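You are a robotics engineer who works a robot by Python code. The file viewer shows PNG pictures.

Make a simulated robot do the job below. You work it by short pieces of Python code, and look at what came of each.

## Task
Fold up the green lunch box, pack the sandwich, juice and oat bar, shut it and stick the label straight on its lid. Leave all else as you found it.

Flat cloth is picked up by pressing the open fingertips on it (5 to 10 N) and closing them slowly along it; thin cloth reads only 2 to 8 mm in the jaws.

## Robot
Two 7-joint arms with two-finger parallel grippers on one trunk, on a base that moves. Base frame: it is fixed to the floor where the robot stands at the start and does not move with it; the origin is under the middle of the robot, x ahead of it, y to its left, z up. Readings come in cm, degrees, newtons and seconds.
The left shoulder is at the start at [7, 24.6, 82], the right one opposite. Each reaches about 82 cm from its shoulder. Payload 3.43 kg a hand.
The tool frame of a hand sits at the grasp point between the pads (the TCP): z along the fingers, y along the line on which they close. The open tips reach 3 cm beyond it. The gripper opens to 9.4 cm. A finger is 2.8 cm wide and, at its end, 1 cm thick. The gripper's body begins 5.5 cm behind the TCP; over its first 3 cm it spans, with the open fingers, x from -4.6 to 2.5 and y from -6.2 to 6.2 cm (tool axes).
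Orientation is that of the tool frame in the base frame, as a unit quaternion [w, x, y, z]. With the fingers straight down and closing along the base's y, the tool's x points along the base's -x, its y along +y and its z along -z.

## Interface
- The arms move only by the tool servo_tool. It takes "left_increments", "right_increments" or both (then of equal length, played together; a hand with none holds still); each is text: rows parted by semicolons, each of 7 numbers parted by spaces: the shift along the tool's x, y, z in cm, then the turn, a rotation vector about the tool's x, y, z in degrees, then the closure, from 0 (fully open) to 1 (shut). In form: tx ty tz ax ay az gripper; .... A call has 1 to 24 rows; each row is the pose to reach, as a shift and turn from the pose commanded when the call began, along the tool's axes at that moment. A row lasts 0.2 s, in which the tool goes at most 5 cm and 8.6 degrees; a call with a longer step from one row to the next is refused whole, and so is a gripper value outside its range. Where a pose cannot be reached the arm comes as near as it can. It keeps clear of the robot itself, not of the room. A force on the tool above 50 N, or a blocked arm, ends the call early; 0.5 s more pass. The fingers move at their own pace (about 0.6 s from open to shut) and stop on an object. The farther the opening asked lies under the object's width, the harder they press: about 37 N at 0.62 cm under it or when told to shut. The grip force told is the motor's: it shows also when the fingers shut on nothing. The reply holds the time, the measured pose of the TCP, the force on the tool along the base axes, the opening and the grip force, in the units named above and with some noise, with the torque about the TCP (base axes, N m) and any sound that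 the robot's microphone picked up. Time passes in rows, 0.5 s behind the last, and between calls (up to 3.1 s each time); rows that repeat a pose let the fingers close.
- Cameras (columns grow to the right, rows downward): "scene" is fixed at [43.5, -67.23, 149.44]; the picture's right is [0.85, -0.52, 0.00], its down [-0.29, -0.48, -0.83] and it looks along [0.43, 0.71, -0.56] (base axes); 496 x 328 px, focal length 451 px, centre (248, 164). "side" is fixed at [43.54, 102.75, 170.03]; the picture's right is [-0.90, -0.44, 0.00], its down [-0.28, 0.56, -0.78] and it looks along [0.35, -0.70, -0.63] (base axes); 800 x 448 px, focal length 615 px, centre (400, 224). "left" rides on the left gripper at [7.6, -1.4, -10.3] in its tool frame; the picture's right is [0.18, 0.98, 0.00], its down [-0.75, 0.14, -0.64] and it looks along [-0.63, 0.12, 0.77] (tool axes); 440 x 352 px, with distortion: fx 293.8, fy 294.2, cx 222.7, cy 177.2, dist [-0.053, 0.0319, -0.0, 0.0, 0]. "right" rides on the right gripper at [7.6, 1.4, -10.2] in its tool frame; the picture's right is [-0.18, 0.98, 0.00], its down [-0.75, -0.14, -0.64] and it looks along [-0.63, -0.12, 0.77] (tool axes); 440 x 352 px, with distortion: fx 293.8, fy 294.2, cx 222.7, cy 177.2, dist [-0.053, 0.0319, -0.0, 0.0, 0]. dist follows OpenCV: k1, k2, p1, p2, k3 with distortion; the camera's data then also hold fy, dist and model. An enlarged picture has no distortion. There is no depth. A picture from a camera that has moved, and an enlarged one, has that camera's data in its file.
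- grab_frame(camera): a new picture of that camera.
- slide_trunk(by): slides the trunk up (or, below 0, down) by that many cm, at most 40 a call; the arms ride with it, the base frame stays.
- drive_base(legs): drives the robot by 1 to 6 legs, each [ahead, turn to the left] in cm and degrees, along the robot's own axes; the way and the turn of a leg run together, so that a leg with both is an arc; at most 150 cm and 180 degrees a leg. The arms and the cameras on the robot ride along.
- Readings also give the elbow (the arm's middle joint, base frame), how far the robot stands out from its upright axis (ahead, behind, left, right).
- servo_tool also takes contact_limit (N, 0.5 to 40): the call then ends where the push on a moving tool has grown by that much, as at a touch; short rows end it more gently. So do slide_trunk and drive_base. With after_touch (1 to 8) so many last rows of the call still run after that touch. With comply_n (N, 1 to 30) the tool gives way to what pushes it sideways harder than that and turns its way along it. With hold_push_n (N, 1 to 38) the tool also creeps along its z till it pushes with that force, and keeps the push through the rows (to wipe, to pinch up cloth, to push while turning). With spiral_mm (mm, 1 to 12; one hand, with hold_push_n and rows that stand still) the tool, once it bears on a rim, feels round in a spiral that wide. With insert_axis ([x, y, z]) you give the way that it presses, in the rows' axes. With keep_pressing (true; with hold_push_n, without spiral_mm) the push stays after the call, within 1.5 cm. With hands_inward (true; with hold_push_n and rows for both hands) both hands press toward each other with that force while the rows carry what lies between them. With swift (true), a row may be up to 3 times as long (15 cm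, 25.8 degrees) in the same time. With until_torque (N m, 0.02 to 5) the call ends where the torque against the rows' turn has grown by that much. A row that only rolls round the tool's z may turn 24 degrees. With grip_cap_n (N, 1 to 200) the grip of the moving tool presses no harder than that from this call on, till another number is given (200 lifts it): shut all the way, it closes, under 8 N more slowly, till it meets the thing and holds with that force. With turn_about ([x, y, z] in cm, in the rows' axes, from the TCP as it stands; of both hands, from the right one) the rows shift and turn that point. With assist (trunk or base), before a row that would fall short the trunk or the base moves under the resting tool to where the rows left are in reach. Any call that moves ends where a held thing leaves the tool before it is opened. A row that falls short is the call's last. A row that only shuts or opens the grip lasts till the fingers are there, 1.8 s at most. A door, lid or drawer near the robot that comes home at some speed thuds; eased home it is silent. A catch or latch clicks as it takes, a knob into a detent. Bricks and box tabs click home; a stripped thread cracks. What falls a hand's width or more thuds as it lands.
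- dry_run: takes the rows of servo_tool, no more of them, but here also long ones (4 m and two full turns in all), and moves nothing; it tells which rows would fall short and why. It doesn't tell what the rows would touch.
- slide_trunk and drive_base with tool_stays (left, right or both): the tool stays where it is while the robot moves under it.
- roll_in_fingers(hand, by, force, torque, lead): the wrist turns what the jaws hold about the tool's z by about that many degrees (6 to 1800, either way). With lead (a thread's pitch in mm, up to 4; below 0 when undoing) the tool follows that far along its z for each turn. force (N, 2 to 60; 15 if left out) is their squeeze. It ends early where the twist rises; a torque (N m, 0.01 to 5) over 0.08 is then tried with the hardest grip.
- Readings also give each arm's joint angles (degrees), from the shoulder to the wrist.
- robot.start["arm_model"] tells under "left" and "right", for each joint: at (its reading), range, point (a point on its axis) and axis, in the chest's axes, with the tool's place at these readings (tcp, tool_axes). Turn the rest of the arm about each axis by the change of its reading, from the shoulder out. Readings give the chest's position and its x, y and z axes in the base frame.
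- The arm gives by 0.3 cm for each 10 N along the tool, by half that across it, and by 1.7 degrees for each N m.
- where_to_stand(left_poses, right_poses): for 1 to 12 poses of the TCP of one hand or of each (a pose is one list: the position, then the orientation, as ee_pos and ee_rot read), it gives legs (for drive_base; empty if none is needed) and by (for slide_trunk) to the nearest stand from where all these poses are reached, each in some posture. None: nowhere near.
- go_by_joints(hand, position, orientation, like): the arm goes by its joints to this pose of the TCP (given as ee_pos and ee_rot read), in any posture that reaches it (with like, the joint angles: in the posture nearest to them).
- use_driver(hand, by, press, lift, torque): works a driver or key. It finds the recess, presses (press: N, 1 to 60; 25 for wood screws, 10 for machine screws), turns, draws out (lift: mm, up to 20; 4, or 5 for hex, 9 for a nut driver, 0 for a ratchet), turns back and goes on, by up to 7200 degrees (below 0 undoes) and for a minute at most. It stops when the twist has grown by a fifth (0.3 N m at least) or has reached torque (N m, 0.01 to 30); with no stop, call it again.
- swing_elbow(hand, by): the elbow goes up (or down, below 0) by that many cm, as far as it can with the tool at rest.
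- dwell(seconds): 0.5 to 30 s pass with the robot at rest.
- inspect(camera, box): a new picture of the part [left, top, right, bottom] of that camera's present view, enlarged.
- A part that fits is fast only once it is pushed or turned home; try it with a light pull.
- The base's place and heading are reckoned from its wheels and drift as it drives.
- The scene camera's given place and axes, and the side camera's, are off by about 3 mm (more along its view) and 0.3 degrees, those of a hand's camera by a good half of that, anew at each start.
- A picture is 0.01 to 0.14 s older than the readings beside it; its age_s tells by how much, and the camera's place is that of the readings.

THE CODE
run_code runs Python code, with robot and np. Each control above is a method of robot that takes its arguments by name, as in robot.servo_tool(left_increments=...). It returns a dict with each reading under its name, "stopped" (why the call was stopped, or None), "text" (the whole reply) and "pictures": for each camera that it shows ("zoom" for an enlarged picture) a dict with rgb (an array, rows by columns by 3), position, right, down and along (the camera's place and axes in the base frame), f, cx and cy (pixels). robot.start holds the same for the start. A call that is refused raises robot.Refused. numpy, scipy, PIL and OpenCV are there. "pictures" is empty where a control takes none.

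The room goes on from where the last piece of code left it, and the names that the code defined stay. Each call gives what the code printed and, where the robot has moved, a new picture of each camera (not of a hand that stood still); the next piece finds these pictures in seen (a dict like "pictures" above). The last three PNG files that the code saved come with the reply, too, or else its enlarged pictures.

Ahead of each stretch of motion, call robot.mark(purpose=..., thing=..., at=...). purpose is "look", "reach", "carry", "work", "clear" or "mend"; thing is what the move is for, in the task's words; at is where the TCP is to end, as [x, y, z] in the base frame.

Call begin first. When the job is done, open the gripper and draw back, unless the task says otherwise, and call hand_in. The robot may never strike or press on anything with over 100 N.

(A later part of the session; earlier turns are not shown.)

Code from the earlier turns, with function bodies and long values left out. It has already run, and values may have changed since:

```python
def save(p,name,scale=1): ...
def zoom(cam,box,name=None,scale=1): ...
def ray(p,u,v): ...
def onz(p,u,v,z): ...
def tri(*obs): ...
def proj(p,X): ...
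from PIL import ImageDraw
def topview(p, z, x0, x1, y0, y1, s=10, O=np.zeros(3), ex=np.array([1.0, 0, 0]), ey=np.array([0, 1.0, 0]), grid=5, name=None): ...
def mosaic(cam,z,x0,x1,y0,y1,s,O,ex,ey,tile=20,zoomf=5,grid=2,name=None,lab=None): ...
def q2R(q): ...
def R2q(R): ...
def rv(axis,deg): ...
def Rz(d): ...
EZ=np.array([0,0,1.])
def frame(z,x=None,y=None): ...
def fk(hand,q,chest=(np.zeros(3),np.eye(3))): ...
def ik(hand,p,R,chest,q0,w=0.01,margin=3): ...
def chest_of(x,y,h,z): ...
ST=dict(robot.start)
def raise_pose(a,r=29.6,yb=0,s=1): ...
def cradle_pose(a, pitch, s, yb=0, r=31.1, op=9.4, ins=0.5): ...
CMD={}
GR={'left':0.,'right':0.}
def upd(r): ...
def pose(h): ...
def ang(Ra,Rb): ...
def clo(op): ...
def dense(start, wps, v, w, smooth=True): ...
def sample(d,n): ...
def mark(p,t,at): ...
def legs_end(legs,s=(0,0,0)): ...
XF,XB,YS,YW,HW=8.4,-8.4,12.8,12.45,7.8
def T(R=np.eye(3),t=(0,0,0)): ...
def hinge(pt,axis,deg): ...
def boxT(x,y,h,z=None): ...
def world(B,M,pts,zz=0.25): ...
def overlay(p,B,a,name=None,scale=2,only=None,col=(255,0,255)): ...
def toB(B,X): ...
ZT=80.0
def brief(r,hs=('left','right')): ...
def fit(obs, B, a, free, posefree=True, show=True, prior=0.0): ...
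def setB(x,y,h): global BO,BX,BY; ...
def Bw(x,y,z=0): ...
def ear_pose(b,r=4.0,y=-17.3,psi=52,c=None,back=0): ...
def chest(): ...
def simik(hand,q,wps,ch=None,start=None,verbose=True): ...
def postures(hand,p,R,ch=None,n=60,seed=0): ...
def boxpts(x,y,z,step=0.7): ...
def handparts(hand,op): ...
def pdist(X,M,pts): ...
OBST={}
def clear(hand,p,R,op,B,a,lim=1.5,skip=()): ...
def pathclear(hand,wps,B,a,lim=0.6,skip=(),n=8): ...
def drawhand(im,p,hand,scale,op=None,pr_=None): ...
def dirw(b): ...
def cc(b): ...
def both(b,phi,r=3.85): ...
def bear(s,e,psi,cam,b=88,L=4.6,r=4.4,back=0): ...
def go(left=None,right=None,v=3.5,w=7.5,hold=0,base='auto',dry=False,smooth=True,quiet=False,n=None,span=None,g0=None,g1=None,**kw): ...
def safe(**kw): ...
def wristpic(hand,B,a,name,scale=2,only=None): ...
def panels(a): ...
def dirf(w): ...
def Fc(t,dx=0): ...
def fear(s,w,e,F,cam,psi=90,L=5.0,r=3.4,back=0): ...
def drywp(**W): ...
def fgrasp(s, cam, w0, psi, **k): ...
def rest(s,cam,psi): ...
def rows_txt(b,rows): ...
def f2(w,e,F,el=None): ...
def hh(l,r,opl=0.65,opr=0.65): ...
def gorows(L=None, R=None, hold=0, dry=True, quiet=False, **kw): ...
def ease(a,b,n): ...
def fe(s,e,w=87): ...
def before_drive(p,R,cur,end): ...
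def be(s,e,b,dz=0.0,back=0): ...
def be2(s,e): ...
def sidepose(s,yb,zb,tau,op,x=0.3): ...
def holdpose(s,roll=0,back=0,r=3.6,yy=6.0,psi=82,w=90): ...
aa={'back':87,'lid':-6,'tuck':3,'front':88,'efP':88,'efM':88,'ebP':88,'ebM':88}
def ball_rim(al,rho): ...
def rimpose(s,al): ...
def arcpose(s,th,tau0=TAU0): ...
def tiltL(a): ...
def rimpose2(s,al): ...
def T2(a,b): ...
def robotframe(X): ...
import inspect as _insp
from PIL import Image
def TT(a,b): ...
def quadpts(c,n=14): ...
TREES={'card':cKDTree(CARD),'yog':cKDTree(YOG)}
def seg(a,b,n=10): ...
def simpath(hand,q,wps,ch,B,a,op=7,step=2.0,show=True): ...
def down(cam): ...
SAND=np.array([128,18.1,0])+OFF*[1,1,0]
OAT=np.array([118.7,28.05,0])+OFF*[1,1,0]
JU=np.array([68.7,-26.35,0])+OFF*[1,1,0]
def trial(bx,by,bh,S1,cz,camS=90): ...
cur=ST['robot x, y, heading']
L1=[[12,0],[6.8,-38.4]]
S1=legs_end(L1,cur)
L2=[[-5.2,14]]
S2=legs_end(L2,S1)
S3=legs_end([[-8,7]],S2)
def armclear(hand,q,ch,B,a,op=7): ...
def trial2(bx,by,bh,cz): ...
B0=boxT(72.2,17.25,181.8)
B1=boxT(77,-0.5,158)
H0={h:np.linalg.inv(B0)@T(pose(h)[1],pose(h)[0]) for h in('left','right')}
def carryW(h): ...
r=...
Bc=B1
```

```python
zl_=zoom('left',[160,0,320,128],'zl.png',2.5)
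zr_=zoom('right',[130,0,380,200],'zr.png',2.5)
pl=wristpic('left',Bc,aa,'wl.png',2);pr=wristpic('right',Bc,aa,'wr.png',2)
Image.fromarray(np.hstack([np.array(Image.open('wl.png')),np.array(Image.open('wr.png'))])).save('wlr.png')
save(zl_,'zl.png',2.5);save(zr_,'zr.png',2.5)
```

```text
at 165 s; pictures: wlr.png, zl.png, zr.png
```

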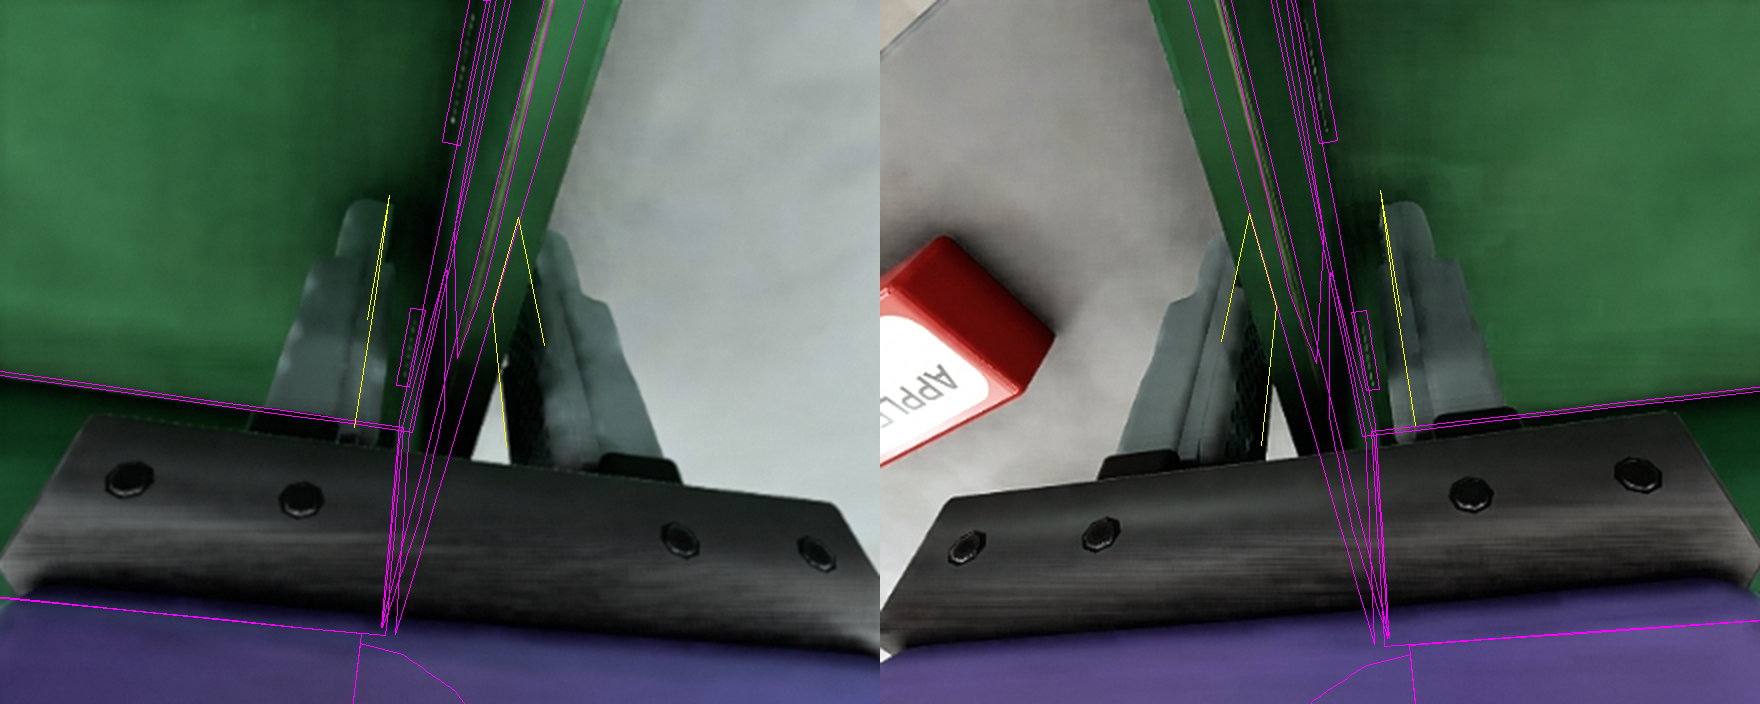

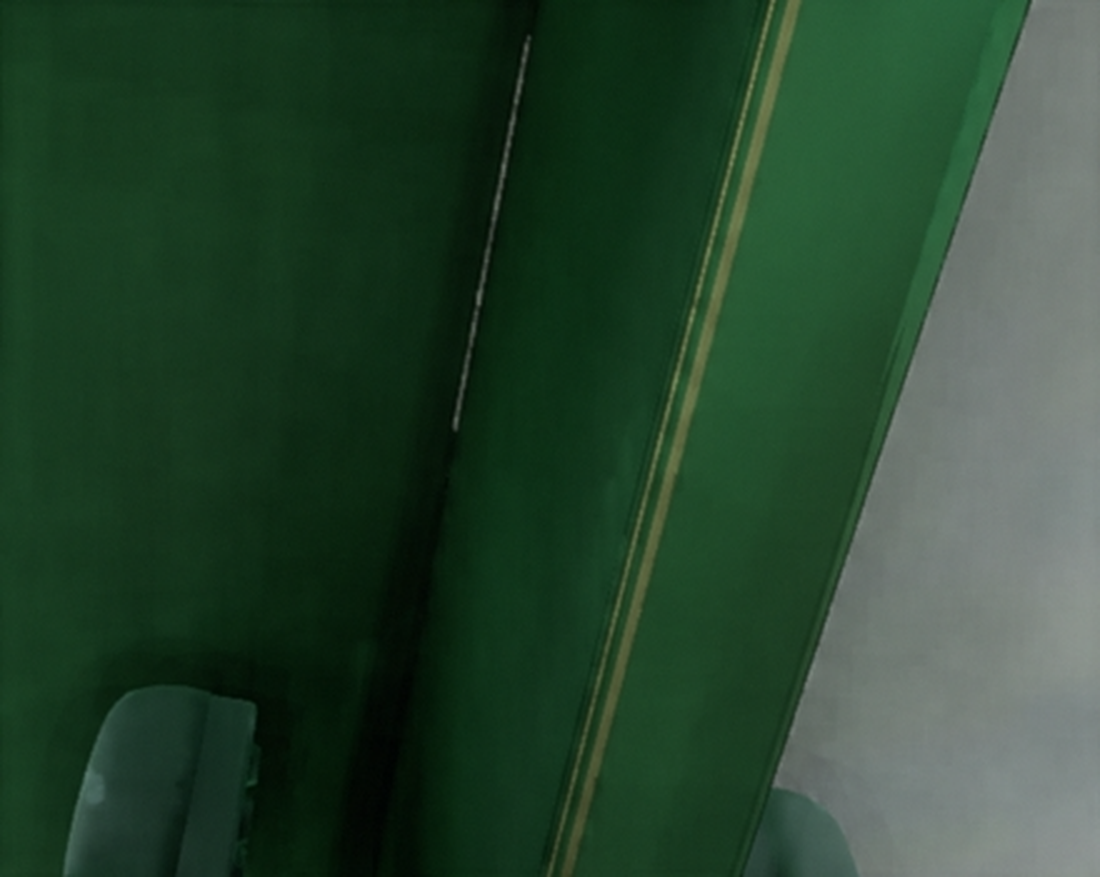

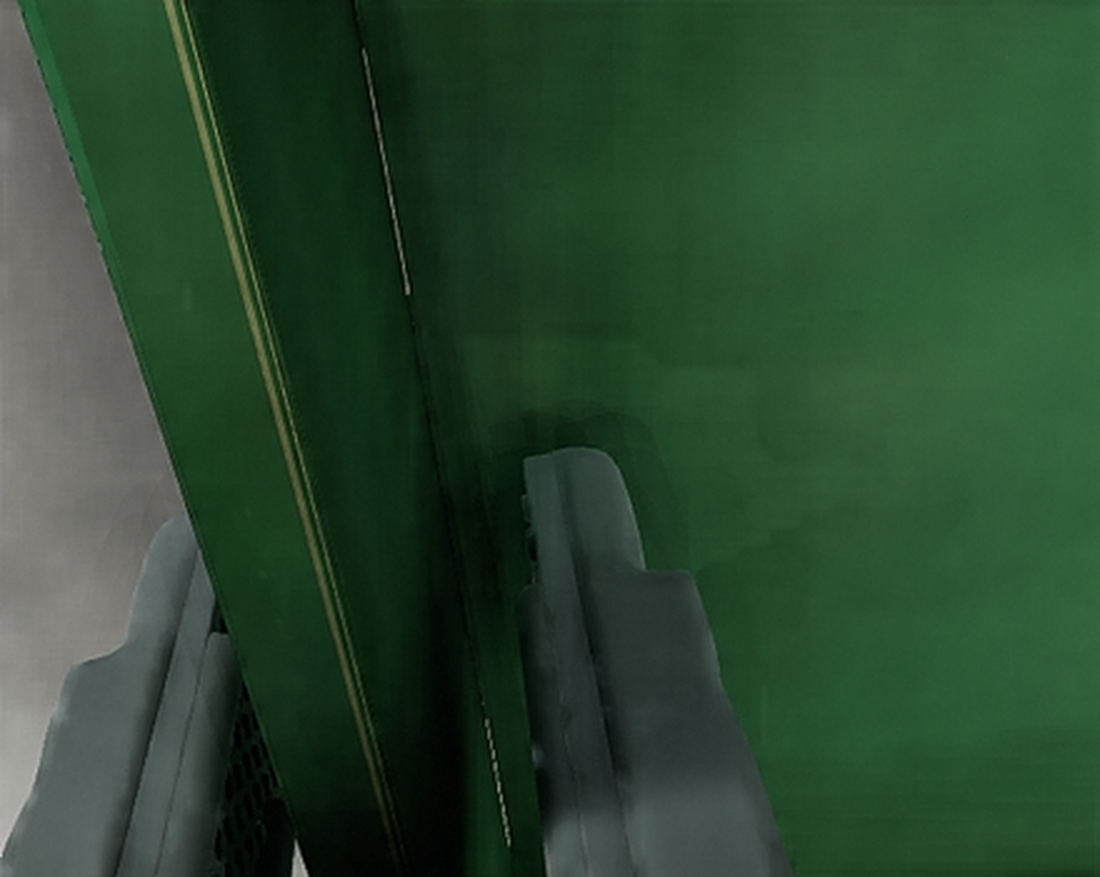

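```python
def boxedges(c,yaw,hs):
    M=T(Rz(yaw),c);V=np.array([[sx,sy,sz] for sx in(-1,1) for sy in(-1,1) for sz in(-1,1)])*hs
    V=V@M[:3,:3].T+M[:3,3];return [(V[i],V[j]) for i in range(8) for j in range(i+1,8) if bin(i^j).count('1')==1]
def drawedges(im,p,E,scale,col=(0,255,255)):
    d=ImageDraw.Draw(im)
    for a,b in E:
        Y=np.linspace(a,b,10);D=Y-p['position'];zc=D@p['along'];ok=(zc>1)&(np.linalg.norm(D,axis=1)<zc*1.6)
        if ok.sum()>1: d.line([tuple(u) for u in proj(p,Y[ok])*scale],fill=col,width=1)
    return im
def big(p,s): return Image.fromarray(p['rgb']).resize((int(p['rgb'].shape[1]*s),int(p['rgb'].shape[0]*s)),Image.LANCZOS)
JH=np.array([2.22,5.1,1.36]);SH=np.array([2.9,7.35,1.45]);OH=np.array([1.45,5.1,0.7])
drawedges(big(pr,3),pr,boxedges(JU+EZ*(80+1.36),-2.2,JH),3).save('j.png')
print(onz(pr,175/2,335/2,80),onz(pr,65/2,237/2,82.72),onz(pr,140/2,393/2,82.72))
print([e[0].round(2) for e in boxedges(JU+EZ*81.36,-2.2,JH)])
print(XF,XB)
```

```text
[ 70.63 -21.93  80.  ] [ 66.17 -19.29  82.72] [ 70.64 -22.02  82.72]
[array([ 66.04, -31.56,  80.  ]), array([ 66.04, -31.56,  80.  ]), array([ 66.04, -31.56,  80.  ]), array([ 66.04, -31.56,  82.72]), array([ 66.04, -31.56,  82.72]), array([ 66.43, -21.37,  80.  ]), array([ 66.43, -21.37,  80.  ]), array([ 66.43, -21.37,  82.72]), array([ 70.47, -31.73,  80.  ]), array([ 70.47, -31.73,  80.  ]), array([ 70.47, -31.73,  82.72]), array([ 70.86, -21.54,  80.  ])]
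8.4 -8.4
at 165 s; pictures: j.png
```

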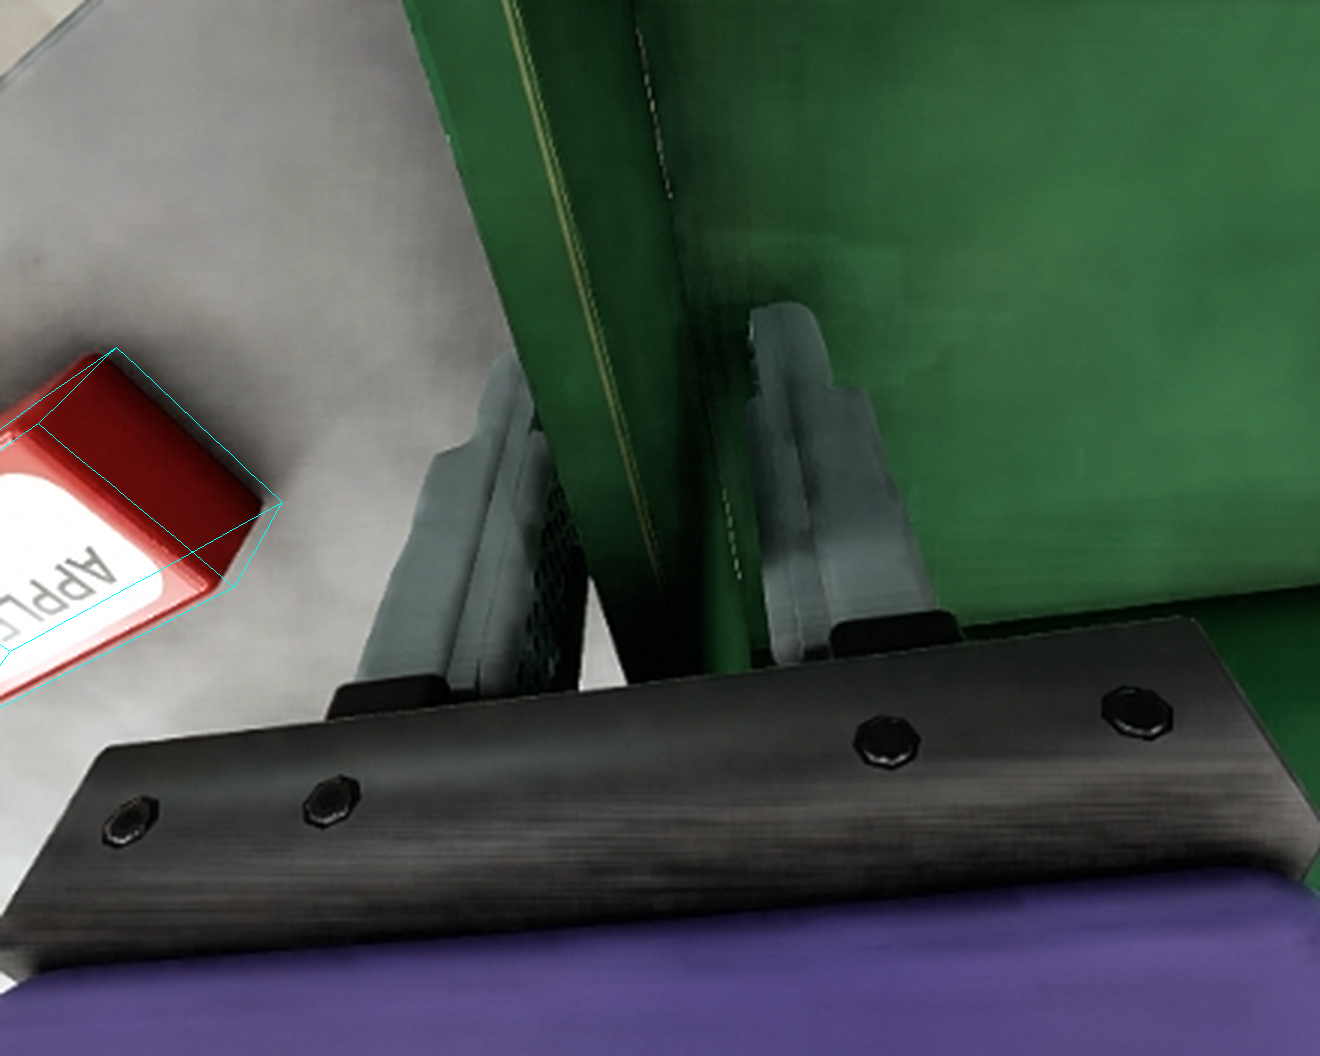

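```python
JU=np.array([68.25,-26.9,0]);OBST.pop('juice',None)
pre=before_drive(np.array([104,22,97.]),down(91),cur,S1)
pl0,Rl0=pose('left');pr0,Rr0=pose('right')
WL=[(pl0+[0,0,4],Rl0,clo(3.2)),(pl0+[-0.4,0.4,7.6],Rl0,clo(3.2)),(np.array([75.5,28,96.]),down(140),clo(6)),(pre[0],pre[1],clo(8.2))]
WR=[(pr0+[0,0,4],Rr0,clo(3.2)),(pr0+[-0.3,-0.3,7.6],Rr0,clo(3.2)),(np.array([69.5,-18,93.5]),down(200),clo(5)),(JU+[0,1,91],down(258),clo(6.8)),(JU+EZ*87.5,down(267.8),clo(6.8)),(JU+EZ*83.7,down(267.8),clo(6.8))]
simpath('right',ST['right_joint angles'],WR,chest(),Bc,aa,op=5)
mark('reach','juice',WR[-1][0])
r=safe(left=WL,right=WR,v=4,w=8,base='cmd')
if not r['stopped']:
    r=go(right=[(CMD['right'][0],CMD['right'][1],1.0)],base='cmd',grip_cap_n=15,n=1,g0={'right':1.0}) if False else gorows(None,[(CMD['right'][0],CMD['right'][1],1.0)],grip_cap_n=15)
```

```text
q [ 41.  85. 105. 122. -92. -75. -23.] elb [ 45. -45. 119.] err 0.0 margin (12, 4) {'hand-sP': (2.0, array([ 72., -12.,  86.])), 'hand-iP': (1.9, array([ 72., -12.,  90.]))}
dry 18 every row is in reach
  left p [64.12 53.15 96.87] F [0.2 0.9 0.2] M [0.01 0.02 0.  ] op 8.19 gf 0.2 q [ 88. 106.  80. 126. -68. -95.  -4.]
  right p [ 68.13 -26.87  83.64] F [0.9 0.2 0.6] M [ 0.   -0.02  0.02] op 6.78 gf 0.0 q [ 45.  85. 100. 122. -93. -74. -23.]
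  t 169.8 stopped None []
  err left [ 0.1  -0.05 -0.13] 0.2 rows 18
  err right [-0.12  0.03 -0.06] 0.2 rows 18
  left p [64.12 53.14 96.87] F [0.6 0.  0.7] M [ 0.   -0.01 -0.01] op 8.19 gf 0.1 q [ 88. 106.  80. 126. -68. -95.  -3.]
  right p [ 68.13 -26.87  83.6 ] F [-0.7  0.1  0.2] M [-0.02 -0.02  0.  ] op 4.53 gf 13.1 q [ 45.  85. 100. 122. -93. -74. -23.]
  t 171.4 stopped None ['left_mean force: [0.05, 0.13, 0.05]', 'right_mean force: [-0.18, 0.0, -0.05]']
  err right [-0.12  0.03 -0.1 ] 0.2 rows 1
at 171 s; pictures: scene, right, left, side
```

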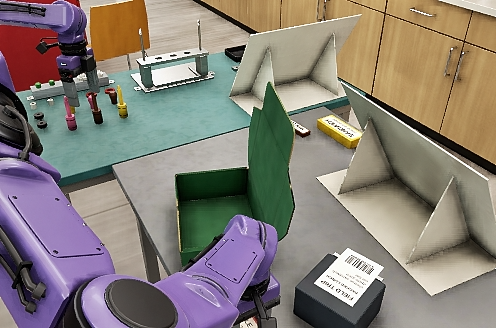

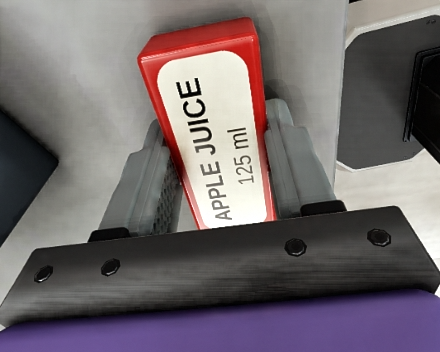

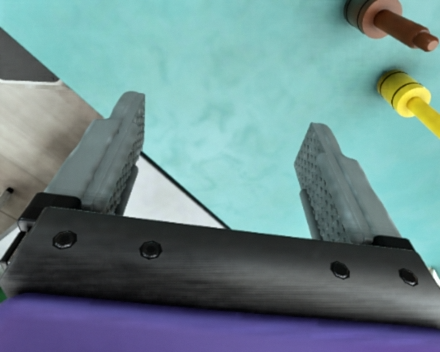

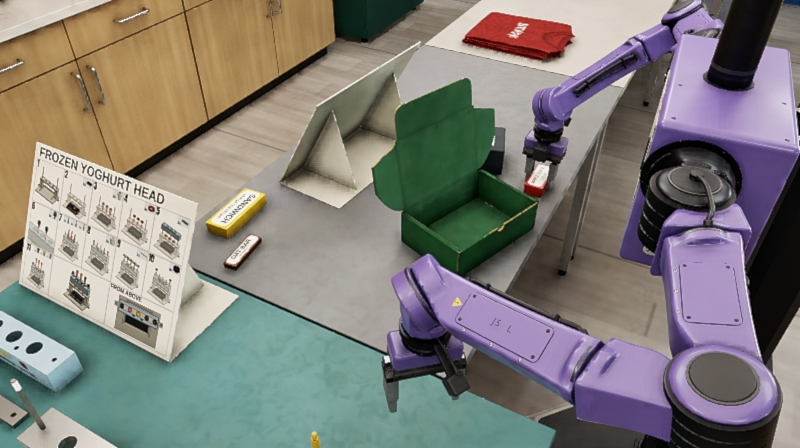

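```python
zb=zoom('side',[360,70,560,280]);zs=zoom('scene',[160,75,320,275])
Bf=boxT(77.25,-0.3,158,80.45)
overlay(zb,Bf,aa,'zb_o.png',2.2);save(zb,'zb.png',2.2);overlay(zs,Bf,aa,'zs_o.png',3)
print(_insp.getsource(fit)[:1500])
```

```text
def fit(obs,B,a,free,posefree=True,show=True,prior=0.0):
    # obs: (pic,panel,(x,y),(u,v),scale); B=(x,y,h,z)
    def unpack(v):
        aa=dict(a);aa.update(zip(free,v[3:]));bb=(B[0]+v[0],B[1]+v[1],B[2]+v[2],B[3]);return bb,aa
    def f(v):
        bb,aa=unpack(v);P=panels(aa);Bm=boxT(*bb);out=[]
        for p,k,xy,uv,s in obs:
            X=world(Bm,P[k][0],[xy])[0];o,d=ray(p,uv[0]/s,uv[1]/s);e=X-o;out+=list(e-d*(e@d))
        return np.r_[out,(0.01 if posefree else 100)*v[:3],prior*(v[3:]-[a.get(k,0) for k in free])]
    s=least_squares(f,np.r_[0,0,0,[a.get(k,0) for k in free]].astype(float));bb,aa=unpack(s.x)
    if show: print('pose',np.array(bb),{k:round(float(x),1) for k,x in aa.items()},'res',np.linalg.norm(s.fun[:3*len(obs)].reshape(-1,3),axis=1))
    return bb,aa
at 171 s; pictures: zb_o.png, zb.png, zs_o.png
```

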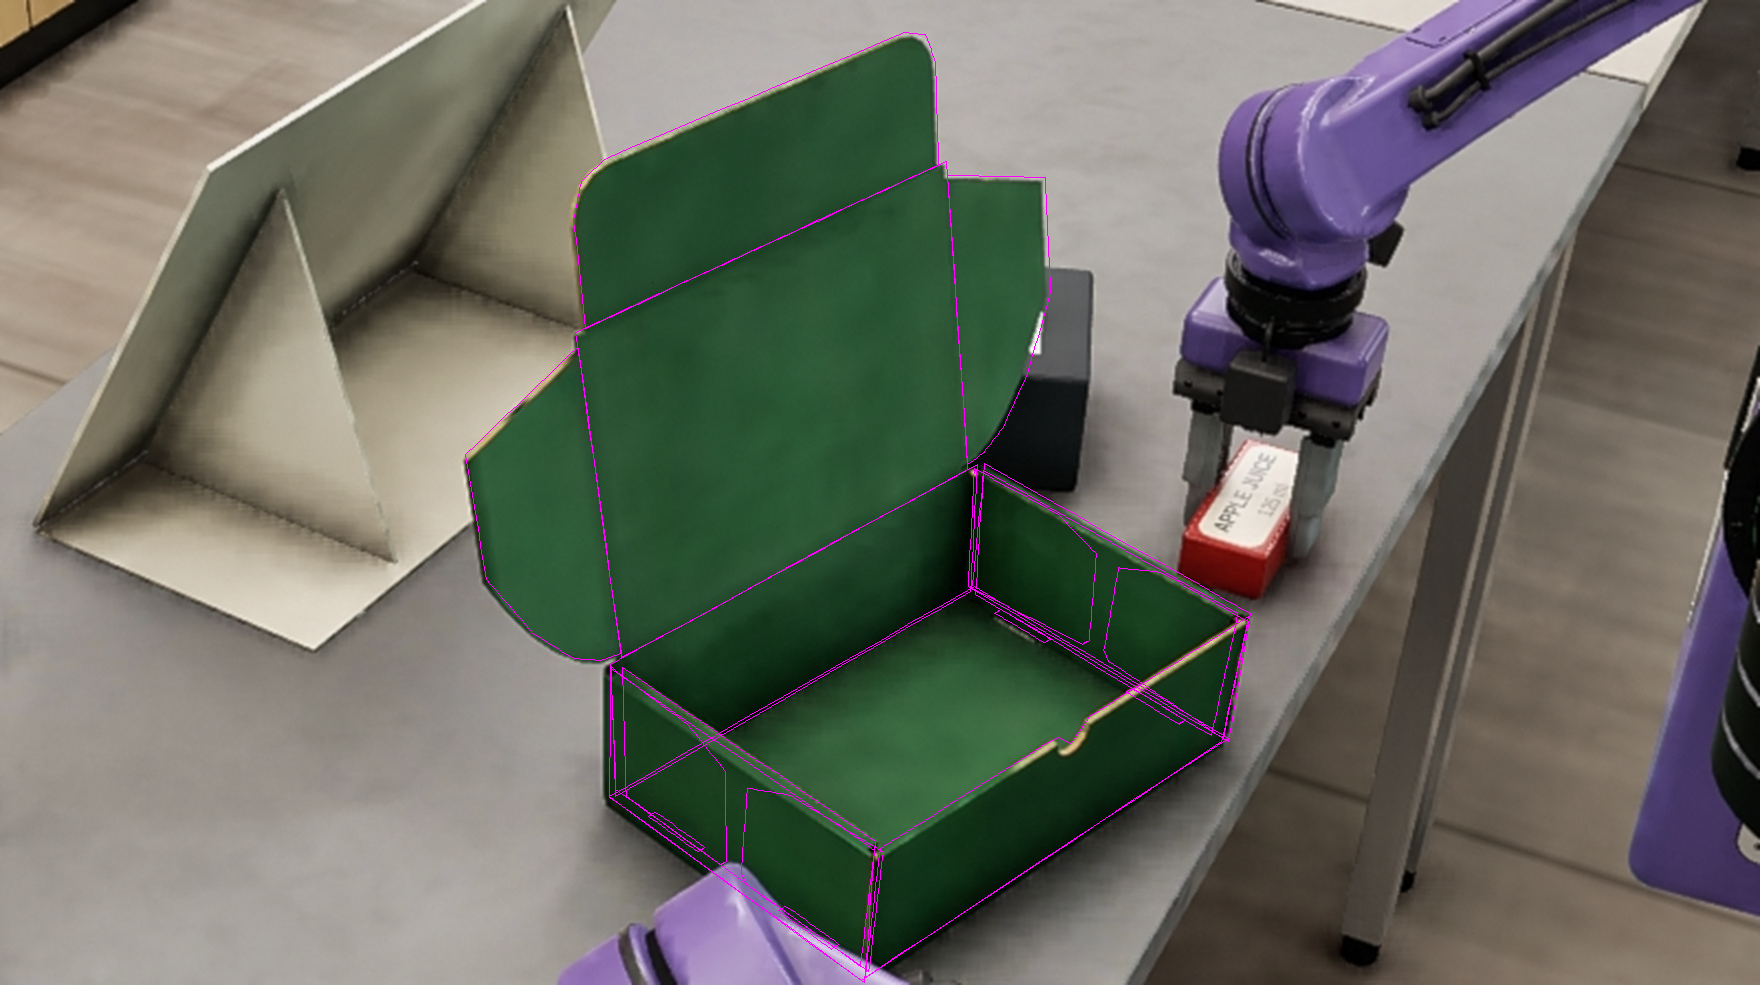

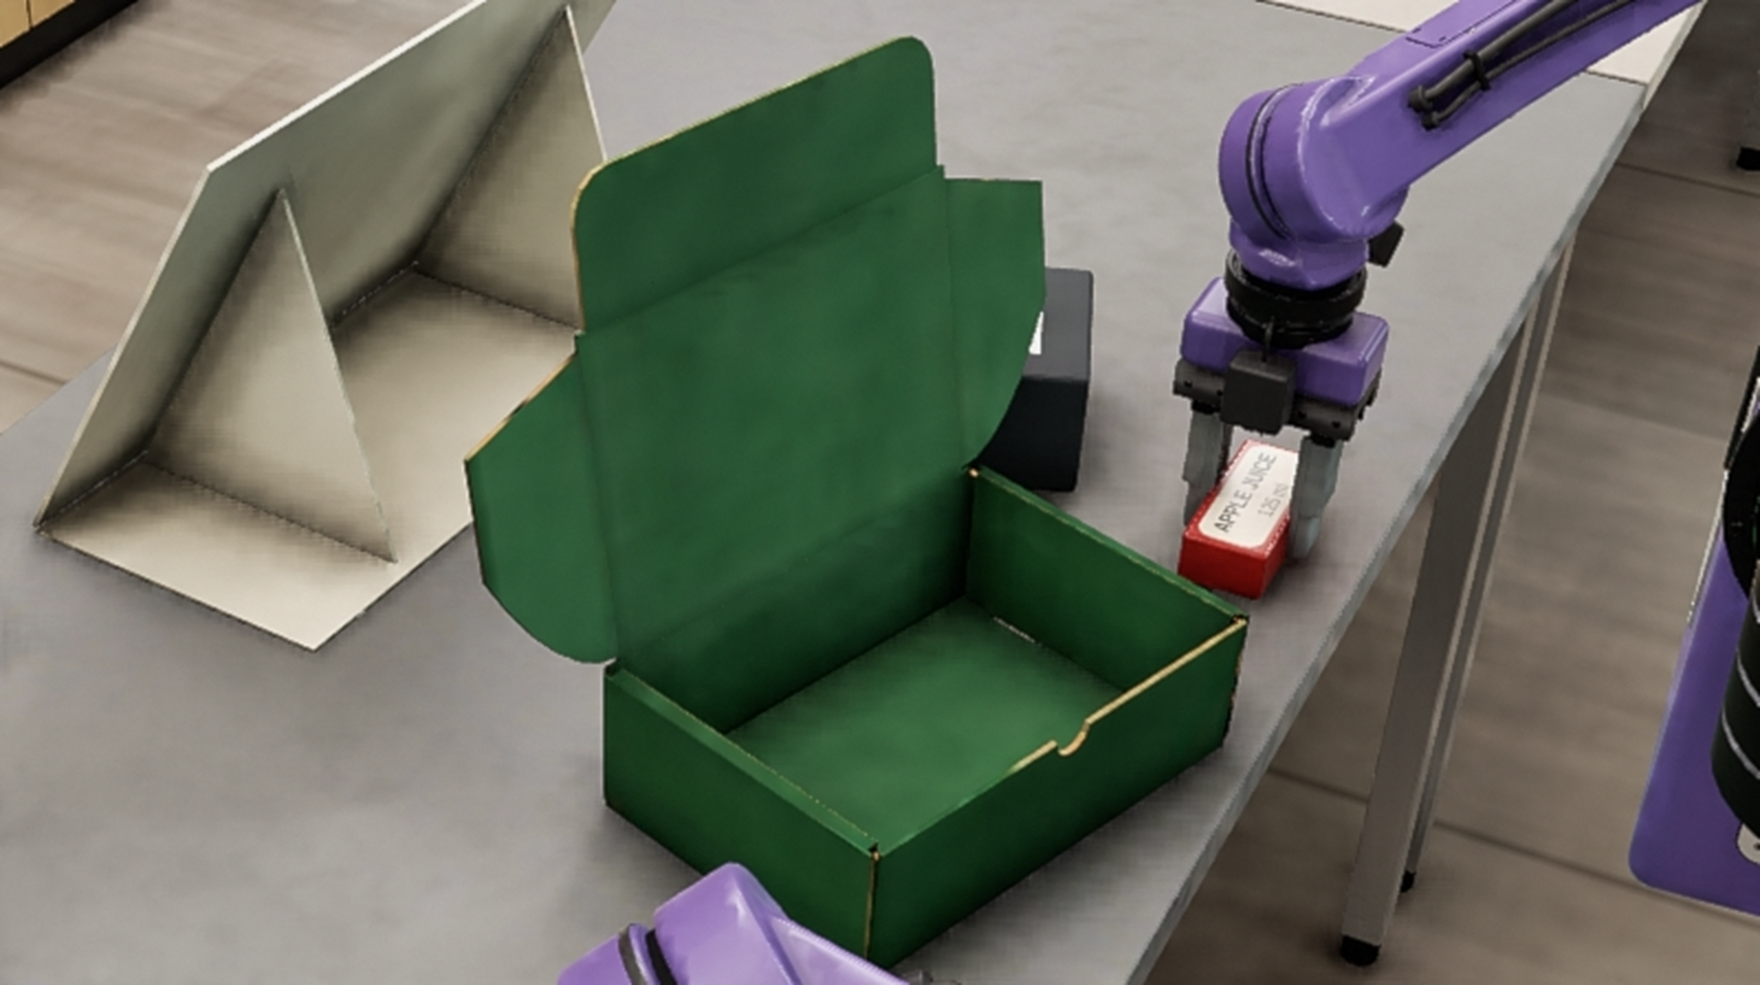

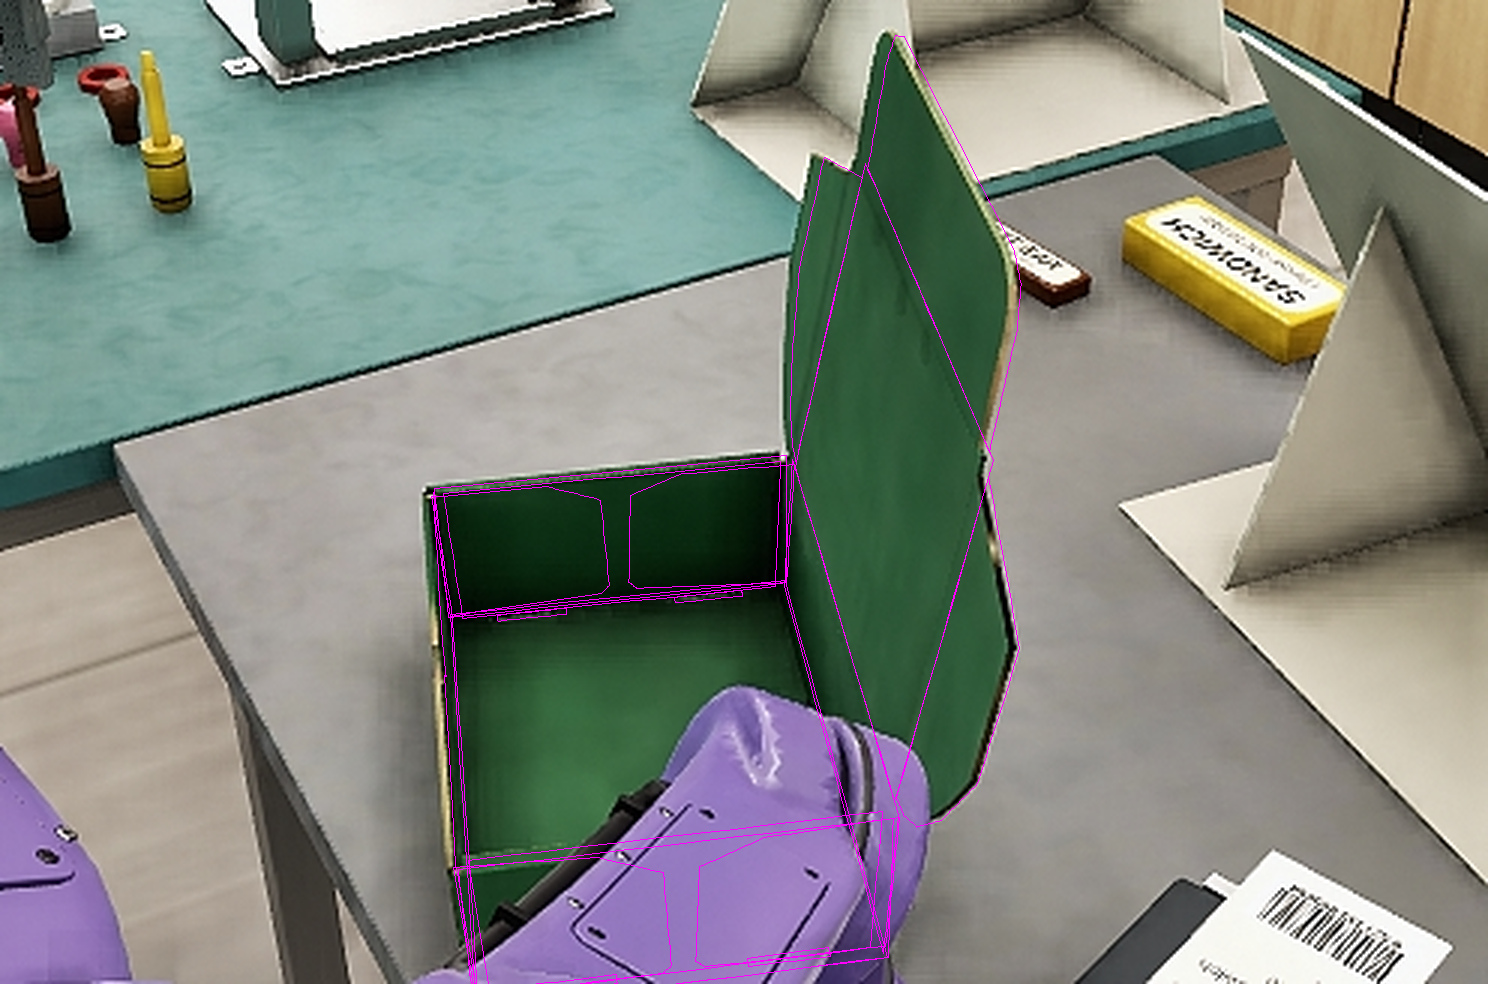

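```python
mark('carry','juice',[66,-36.5,96])
r=safe(right=[(JU+[-0.1,0,87],down(267.8),1.0),(JU+[-0.8,-2.5,92],down(267.8),1.0),(np.array([66,-36.5,96.5]),down(267.8),1.0)],v=4,base='cmd')
if not r['stopped'] and ST['right_opening']>4:
    mark('reach','sandwich',[104,22,97])
    r=upd(robot.drive_base(legs=L1));CMD.clear();brief(r);print(r['robot x, y, heading'],r['chest position'])
```

```text
dry 6 every row is in reach
  left p [64.14 53.13 96.87] F [0.4 1.2 0.4] M [-0.04 -0.04  0.03] op 8.19 gf 0.0 q [ 88. 106.  80. 126. -68. -95.  -4.]
  right p [ 65.92 -36.57  96.36] F [-1.  -0.8 -1.5] M [ 0.01 -0.01  0.02] op 4.53 gf 12.9 q [ 54. 110. 107. 128. -68. -81. -43.]
  t 173.3 stopped None []
  err right [-0.08 -0.07 -0.14] 0.2 rows 6
  left p [101.04  27.53  96.88] F [ 0.2 -0.1  0.1] M [-0.03 -0.04 -0.01] op 8.19 gf 0.1 q [ 88. 106.  80. 126. -68. -95.  -3.]
  right p [ 54.27 -48.59  96.34] F [-0.3  0.1 -0.9] M [-0.03  0.    0.01] op 4.53 gf 13.0 q [ 54. 110. 107. 127. -68. -82. -43.]
  t 180.2 stopped stopped in leg 2: the robot was blocked (the scanner: something stands in the base's way); the commanded pose is now the measured one ['stops so far: 1']
[48.9, 6.73, -30.5] [49.49, 6.51, 122.7]
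at 180 s; pictures: scene, right, left, side
```

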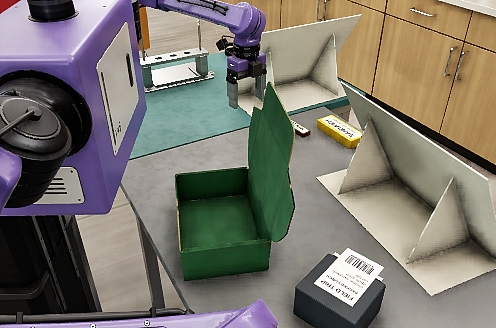

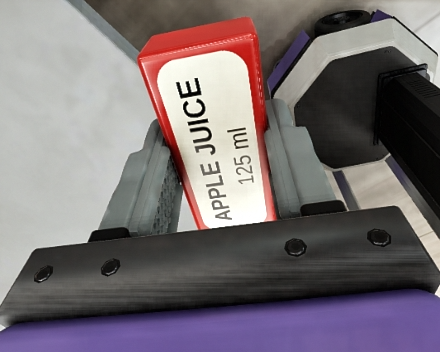

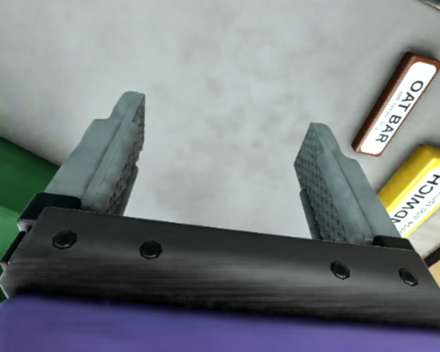

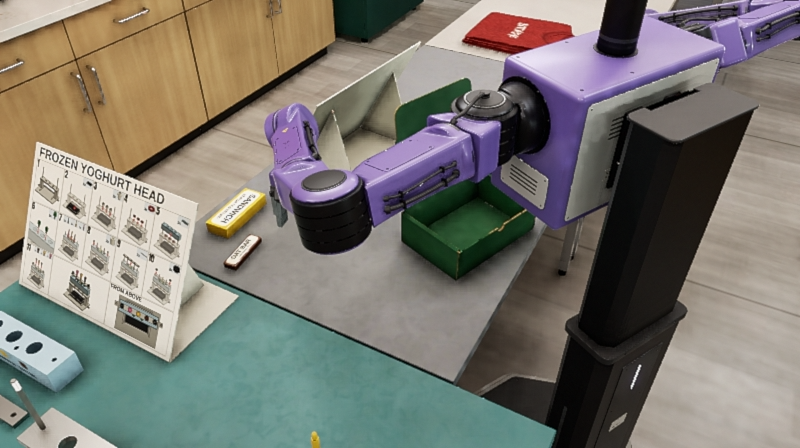

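```python
print(r['text'][:1800])
zw=zoom('left',[290,30,440,260]);print(zw['rgb'].shape)
im=big(zw,3);drawedges(im,zw,boxedges(OAT+EZ*80.7,4.6,OH),3);drawedges(im,zw,boxedges(SAND+EZ*81.45,1.2,SH),3);im.save('zw.png')
def pit(cam,ph,head=0):
    return rv([-np.sin(np.radians(head)),np.cos(np.radians(head)),0],-ph)@down(cam)
print(pit(91,5)[:,2])
for ph in(0,4,7):
    print(ph,drywp(left=[(SAND+[-3,1,91],pit(91.2,ph)),(SAND+EZ*83.7+[-0.035*ph,0,0],pit(91.2,ph))]))
```

```text
time: 180.2
left_ee_pos: [101.04, 27.53, 96.88]
left_ee_rot: [-0.002, 0.665, 0.747, 0.0]
left_force: [0.2, -0.1, 0.1]
left_moment: [-0.03, -0.04, -0.01]
left_opening: 8.19
left_finger_force: 0.1
left_joint angles: [87.7, 105.6, 79.7, 125.7, -68.0, -95.3, -3.3]
left_elbow: [78.27, 51.45, 122.24]
right_ee_pos: [54.27, -48.59, 96.34]
right_ee_rot: [0.0, -0.462, 0.887, -0.001]
right_force: [-0.3, 0.1, -0.9]
right_moment: [-0.03, 0.0, 0.01]
right_opening: 4.53
right_finger_force: 13.0
right_joint angles: [53.9, 109.7, 106.6, 127.4, -68.2, -81.5, -42.7]
right_elbow: [24.0, -39.99, 127.54]
trunk travel left (down, up): [-80.7, 3.3]
robot x, y, heading: [48.9, 6.73, -30.5]
stands out: [39.8, 27.2, 59.6, 59.3]
chest position: [49.49, 6.51, 122.7]
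chest axes: [[0.8603, -0.5097, -0.0001], [0.5097, 0.8603, 0.0001], [0.0001, -0.0002, 1.0]]
stops so far: 1
stopped in leg 2: the robot was blocked (the scanner: something stands in the base's way); the commanded pose is now the measured one
(351, 440, 3)
[ 0.09  0.   -1.  ]
0 left hand would fall short: row 2 (row 2: the arm is stretched; short by 1.0 cm and 0.0 degrees; the last pose is in reach with the trunk moved by -5.0 cm; with assist the robot looks for a place from which the rows are in reach)
4 every row is in reach
7 every row is in reach
at 180 s; pictures: scene, side, zw.png
```

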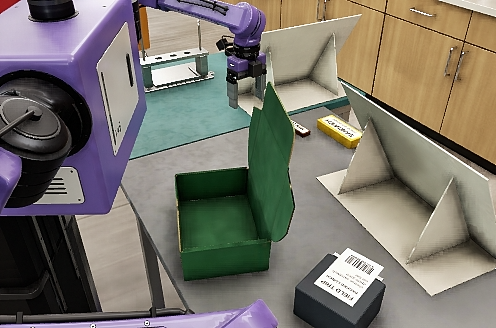

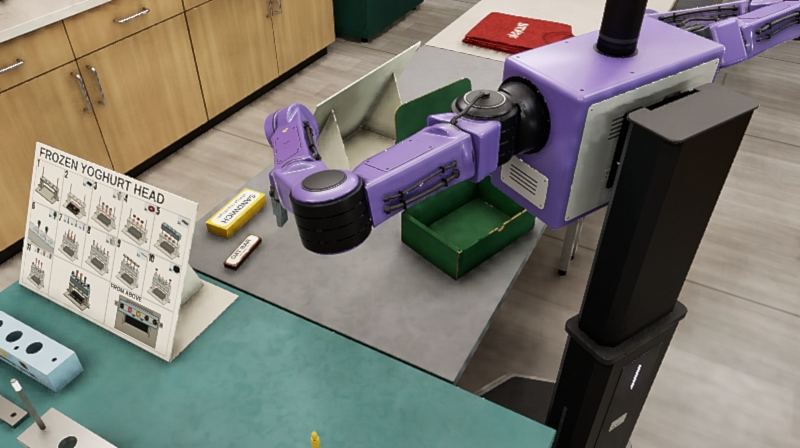

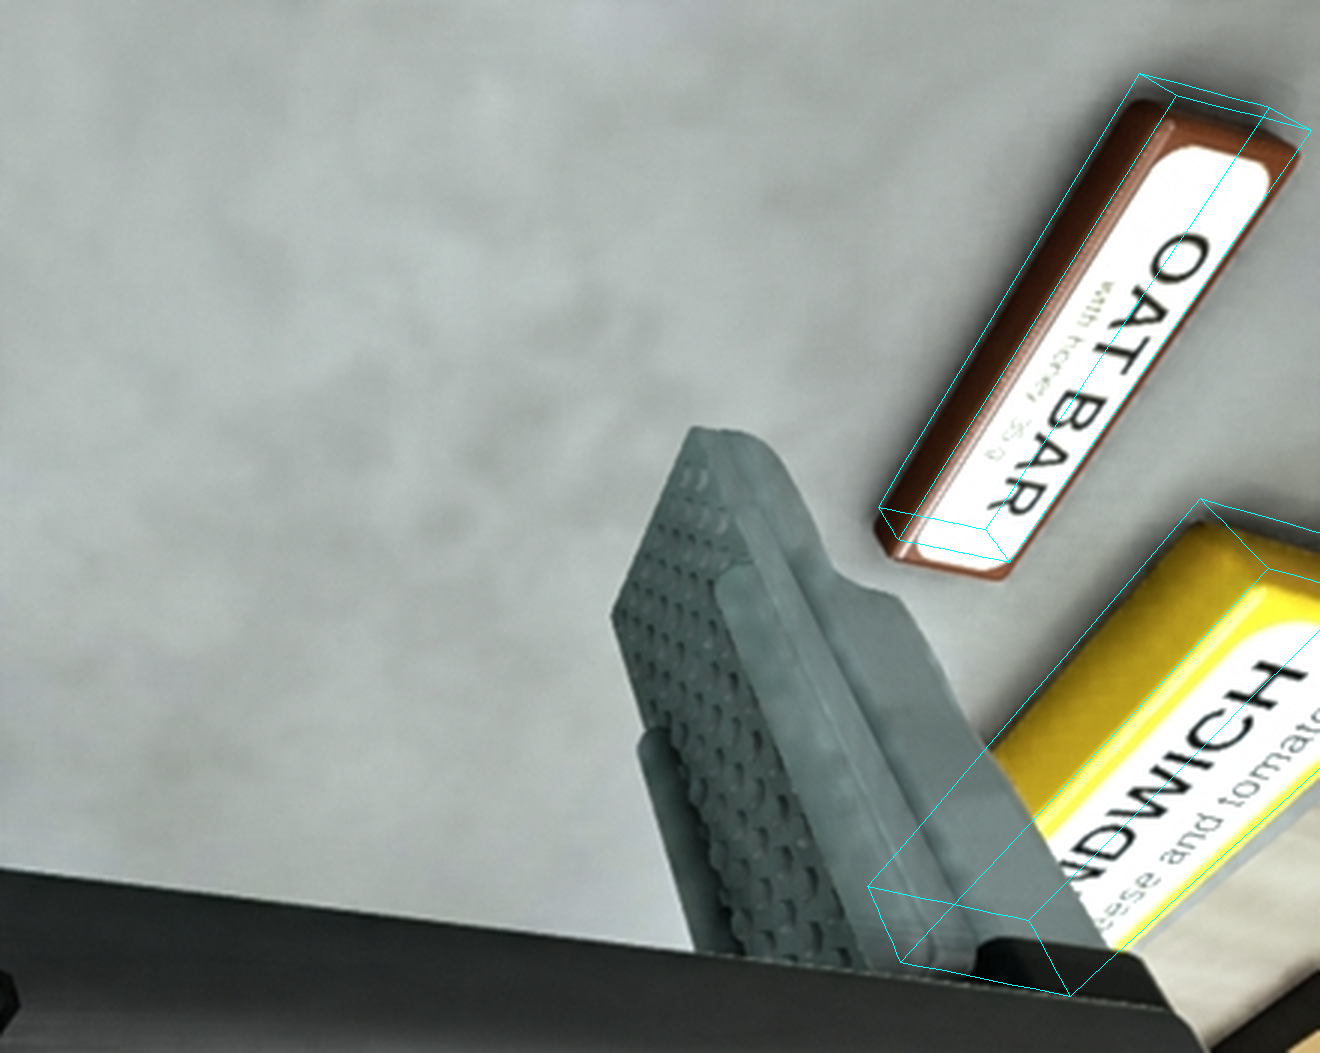

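```python
Q=np.array([onz(zw,u/3,v/3,81.4) for u,v in[(1007,582),(893,558),(1168,116),(1302,148)]]);print(Q,Q.mean(0)-OAT)
dxy=np.r_[(Q.mean(0)-OAT)[:2],0];assert np.linalg.norm(dxy)<1
SANDa=SAND+dxy;OATa=OAT+dxy
Rs=pit(91.2,6);ps=SANDa+EZ*83.8+[-0.2,0,0]
WL=[(SANDa+[-9,3,94],pit(93,3),clo(8.2)),(ps-Rs[:,2]*5,Rs,clo(8.2)),(ps,Rs,clo(8.2))]
simpath('left',ST['left_joint angles'],WL,chest(),Bc,aa)
mark('reach','sandwich',ps)
r=safe(left=WL,v=4)
if not r['stopped']:
    r=gorows([(ps,Rs,1.0)],None,grip_cap_n=14)
    if not r['stopped'] and 5.2<ST['left_opening']<6.4:
        mark('carry','sandwich',[108,20,93])
        r=safe(left=[(ps+[-0.5,0,3.5],Rs,1.0),(ps+[-6,0.5,8],pit(88,3),1.0),(np.array([106,22,93.]),down(78),1.0)],v=3.5)
```

```text
[[120.61  22.38  81.4 ]
 [117.59  22.16  81.4 ]
 [116.71  32.46  81.4 ]
 [119.56  32.74  81.4 ]] [ 0.17 -0.42 81.4 ]
   q [ 72.  41.  82.  34. -64. -73. -44.] elb [ 96.  27. 115.] err 0.0 margin (20, 4) {}
dry 10 every row is in reach
  left p [127.81  17.56  84.  ] F [-0.6 -0.3 -0.1] M [-0.02 -0.05  0.01] op 8.19 gf 0.0 q [ 74.  41.  77.  35. -60. -72. -44.]
  right p [ 54.27 -48.61  96.33] F [-0.4  0.9 -1.3] M [0.03 0.03 0.  ] op 4.53 gf 14.0 q [ 54. 110. 107. 128. -67. -82. -43.]
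  t 182.9 stopped None ['stops so far: 1']
  err left [0.09 0.08 0.2 ] 0.4 rows 10
  left p [127.81  17.56  83.96] F [ 0.5  0.1 -0.5] M [0.01 0.   0.02] op 6.1 gf 10.6 q [ 74.  41.  77.  35. -60. -73. -44.]
  right p [ 54.27 -48.6   96.34] F [-0.3 -0.9 -1.6] M [-0.02 -0.02  0.01] op 4.53 gf 13.2 q [ 54. 110. 107. 128. -67. -82. -43.]
  t 185.2 stopped None ['left_mean force: [-0.09, 0.1, 0.12]', 'right_mean force: [0.19, 0.07, -1.57]', 'stops so far: 1']
  err left [0.09 0.08 0.16] 0.4 rows 1
dry 9 every row is in reach
  left p [106.26  22.06  92.97] F [-0.3 -0.2 -2. ] M [0.   0.   0.01] op 6.1 gf 11.1 q [ 95.  88.  68. 113. -71. -89. -20.]
  right p [ 54.29 -48.61  96.33] F [-0.2 -0.4 -1. ] M [ 0.01 -0.03  0.  ] op 4.53 gf 12.9 q [ 54. 110. 107. 128. -67. -82. -43.]
  t 187.6 stopped None ['stops so far: 1']
  err left [ 0.26  0.06 -0.03] 0.3 rows 9
at 188 s; pictures: scene, left, side
```

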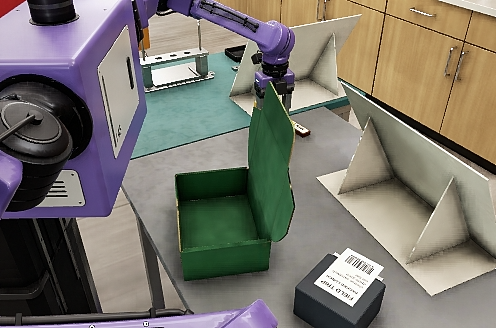

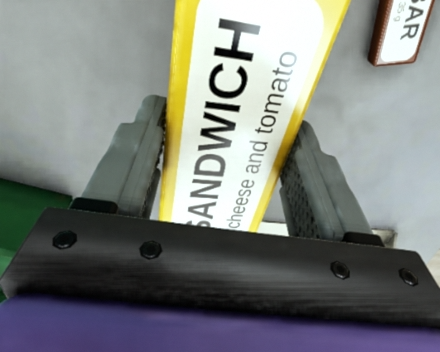

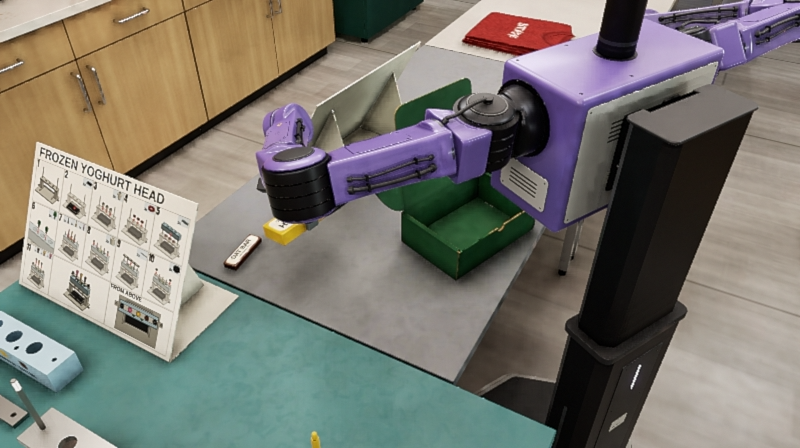

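```python
mark('carry','sandwich',[100,31,93])
r=upd(robot.drive_base(legs=[[-4.0,8.5]]));CMD.clear();brief(r);print(r['robot x, y, heading'],r['chest position'])
pl=robot.grab_frame(camera='left')['pictures']['left']
def toolbox(hand,c,tilt,hs):
    p,R=pose(hand);V=np.array([[sx,sy,sz] for sx in(-1,1) for sy in(-1,1) for sz in(-1,1)])*hs
    V=(V@rv([1,0,0],tilt).T+c)@R.T+p;return [(V[i],V[j]) for i in range(8) for j in range(i+1,8) if bin(i^j).count('1')==1]
im=big(pl,3);drawedges(im,pl,toolbox('left',[0,0,2.5],0,[7.35,2.95,1.45]),3);drawedges(im,pl,toolbox('left',[0,0,2.5],6,[7.35,2.95,1.45]),3,(255,0,0))
im2=overlay(pl,Bc,aa,None,3);im.save('sw.png');im2.save('sw2.png')
```

```text
left p [99.84 31.87 92.93] F [ 0.3 -0.1 -1.8] M [0.   0.01 0.03] op 6.1 gf 10.9 q [ 95.  88.  68. 113. -71. -89. -19.]
  right p [ 58.82 -45.73  96.28] F [ 0.   0.  -0.5] M [0.02 0.03 0.02] op 4.53 gf 13.2 q [ 54. 110. 107. 128. -67. -82. -42.]
  t 189.3 stopped None ['stops so far: 1']
[45.95, 8.49, -22.5] [45.97, 8.23, 122.11]
at 189 s; pictures: scene, right, left, side, sw.png, sw2.png
```

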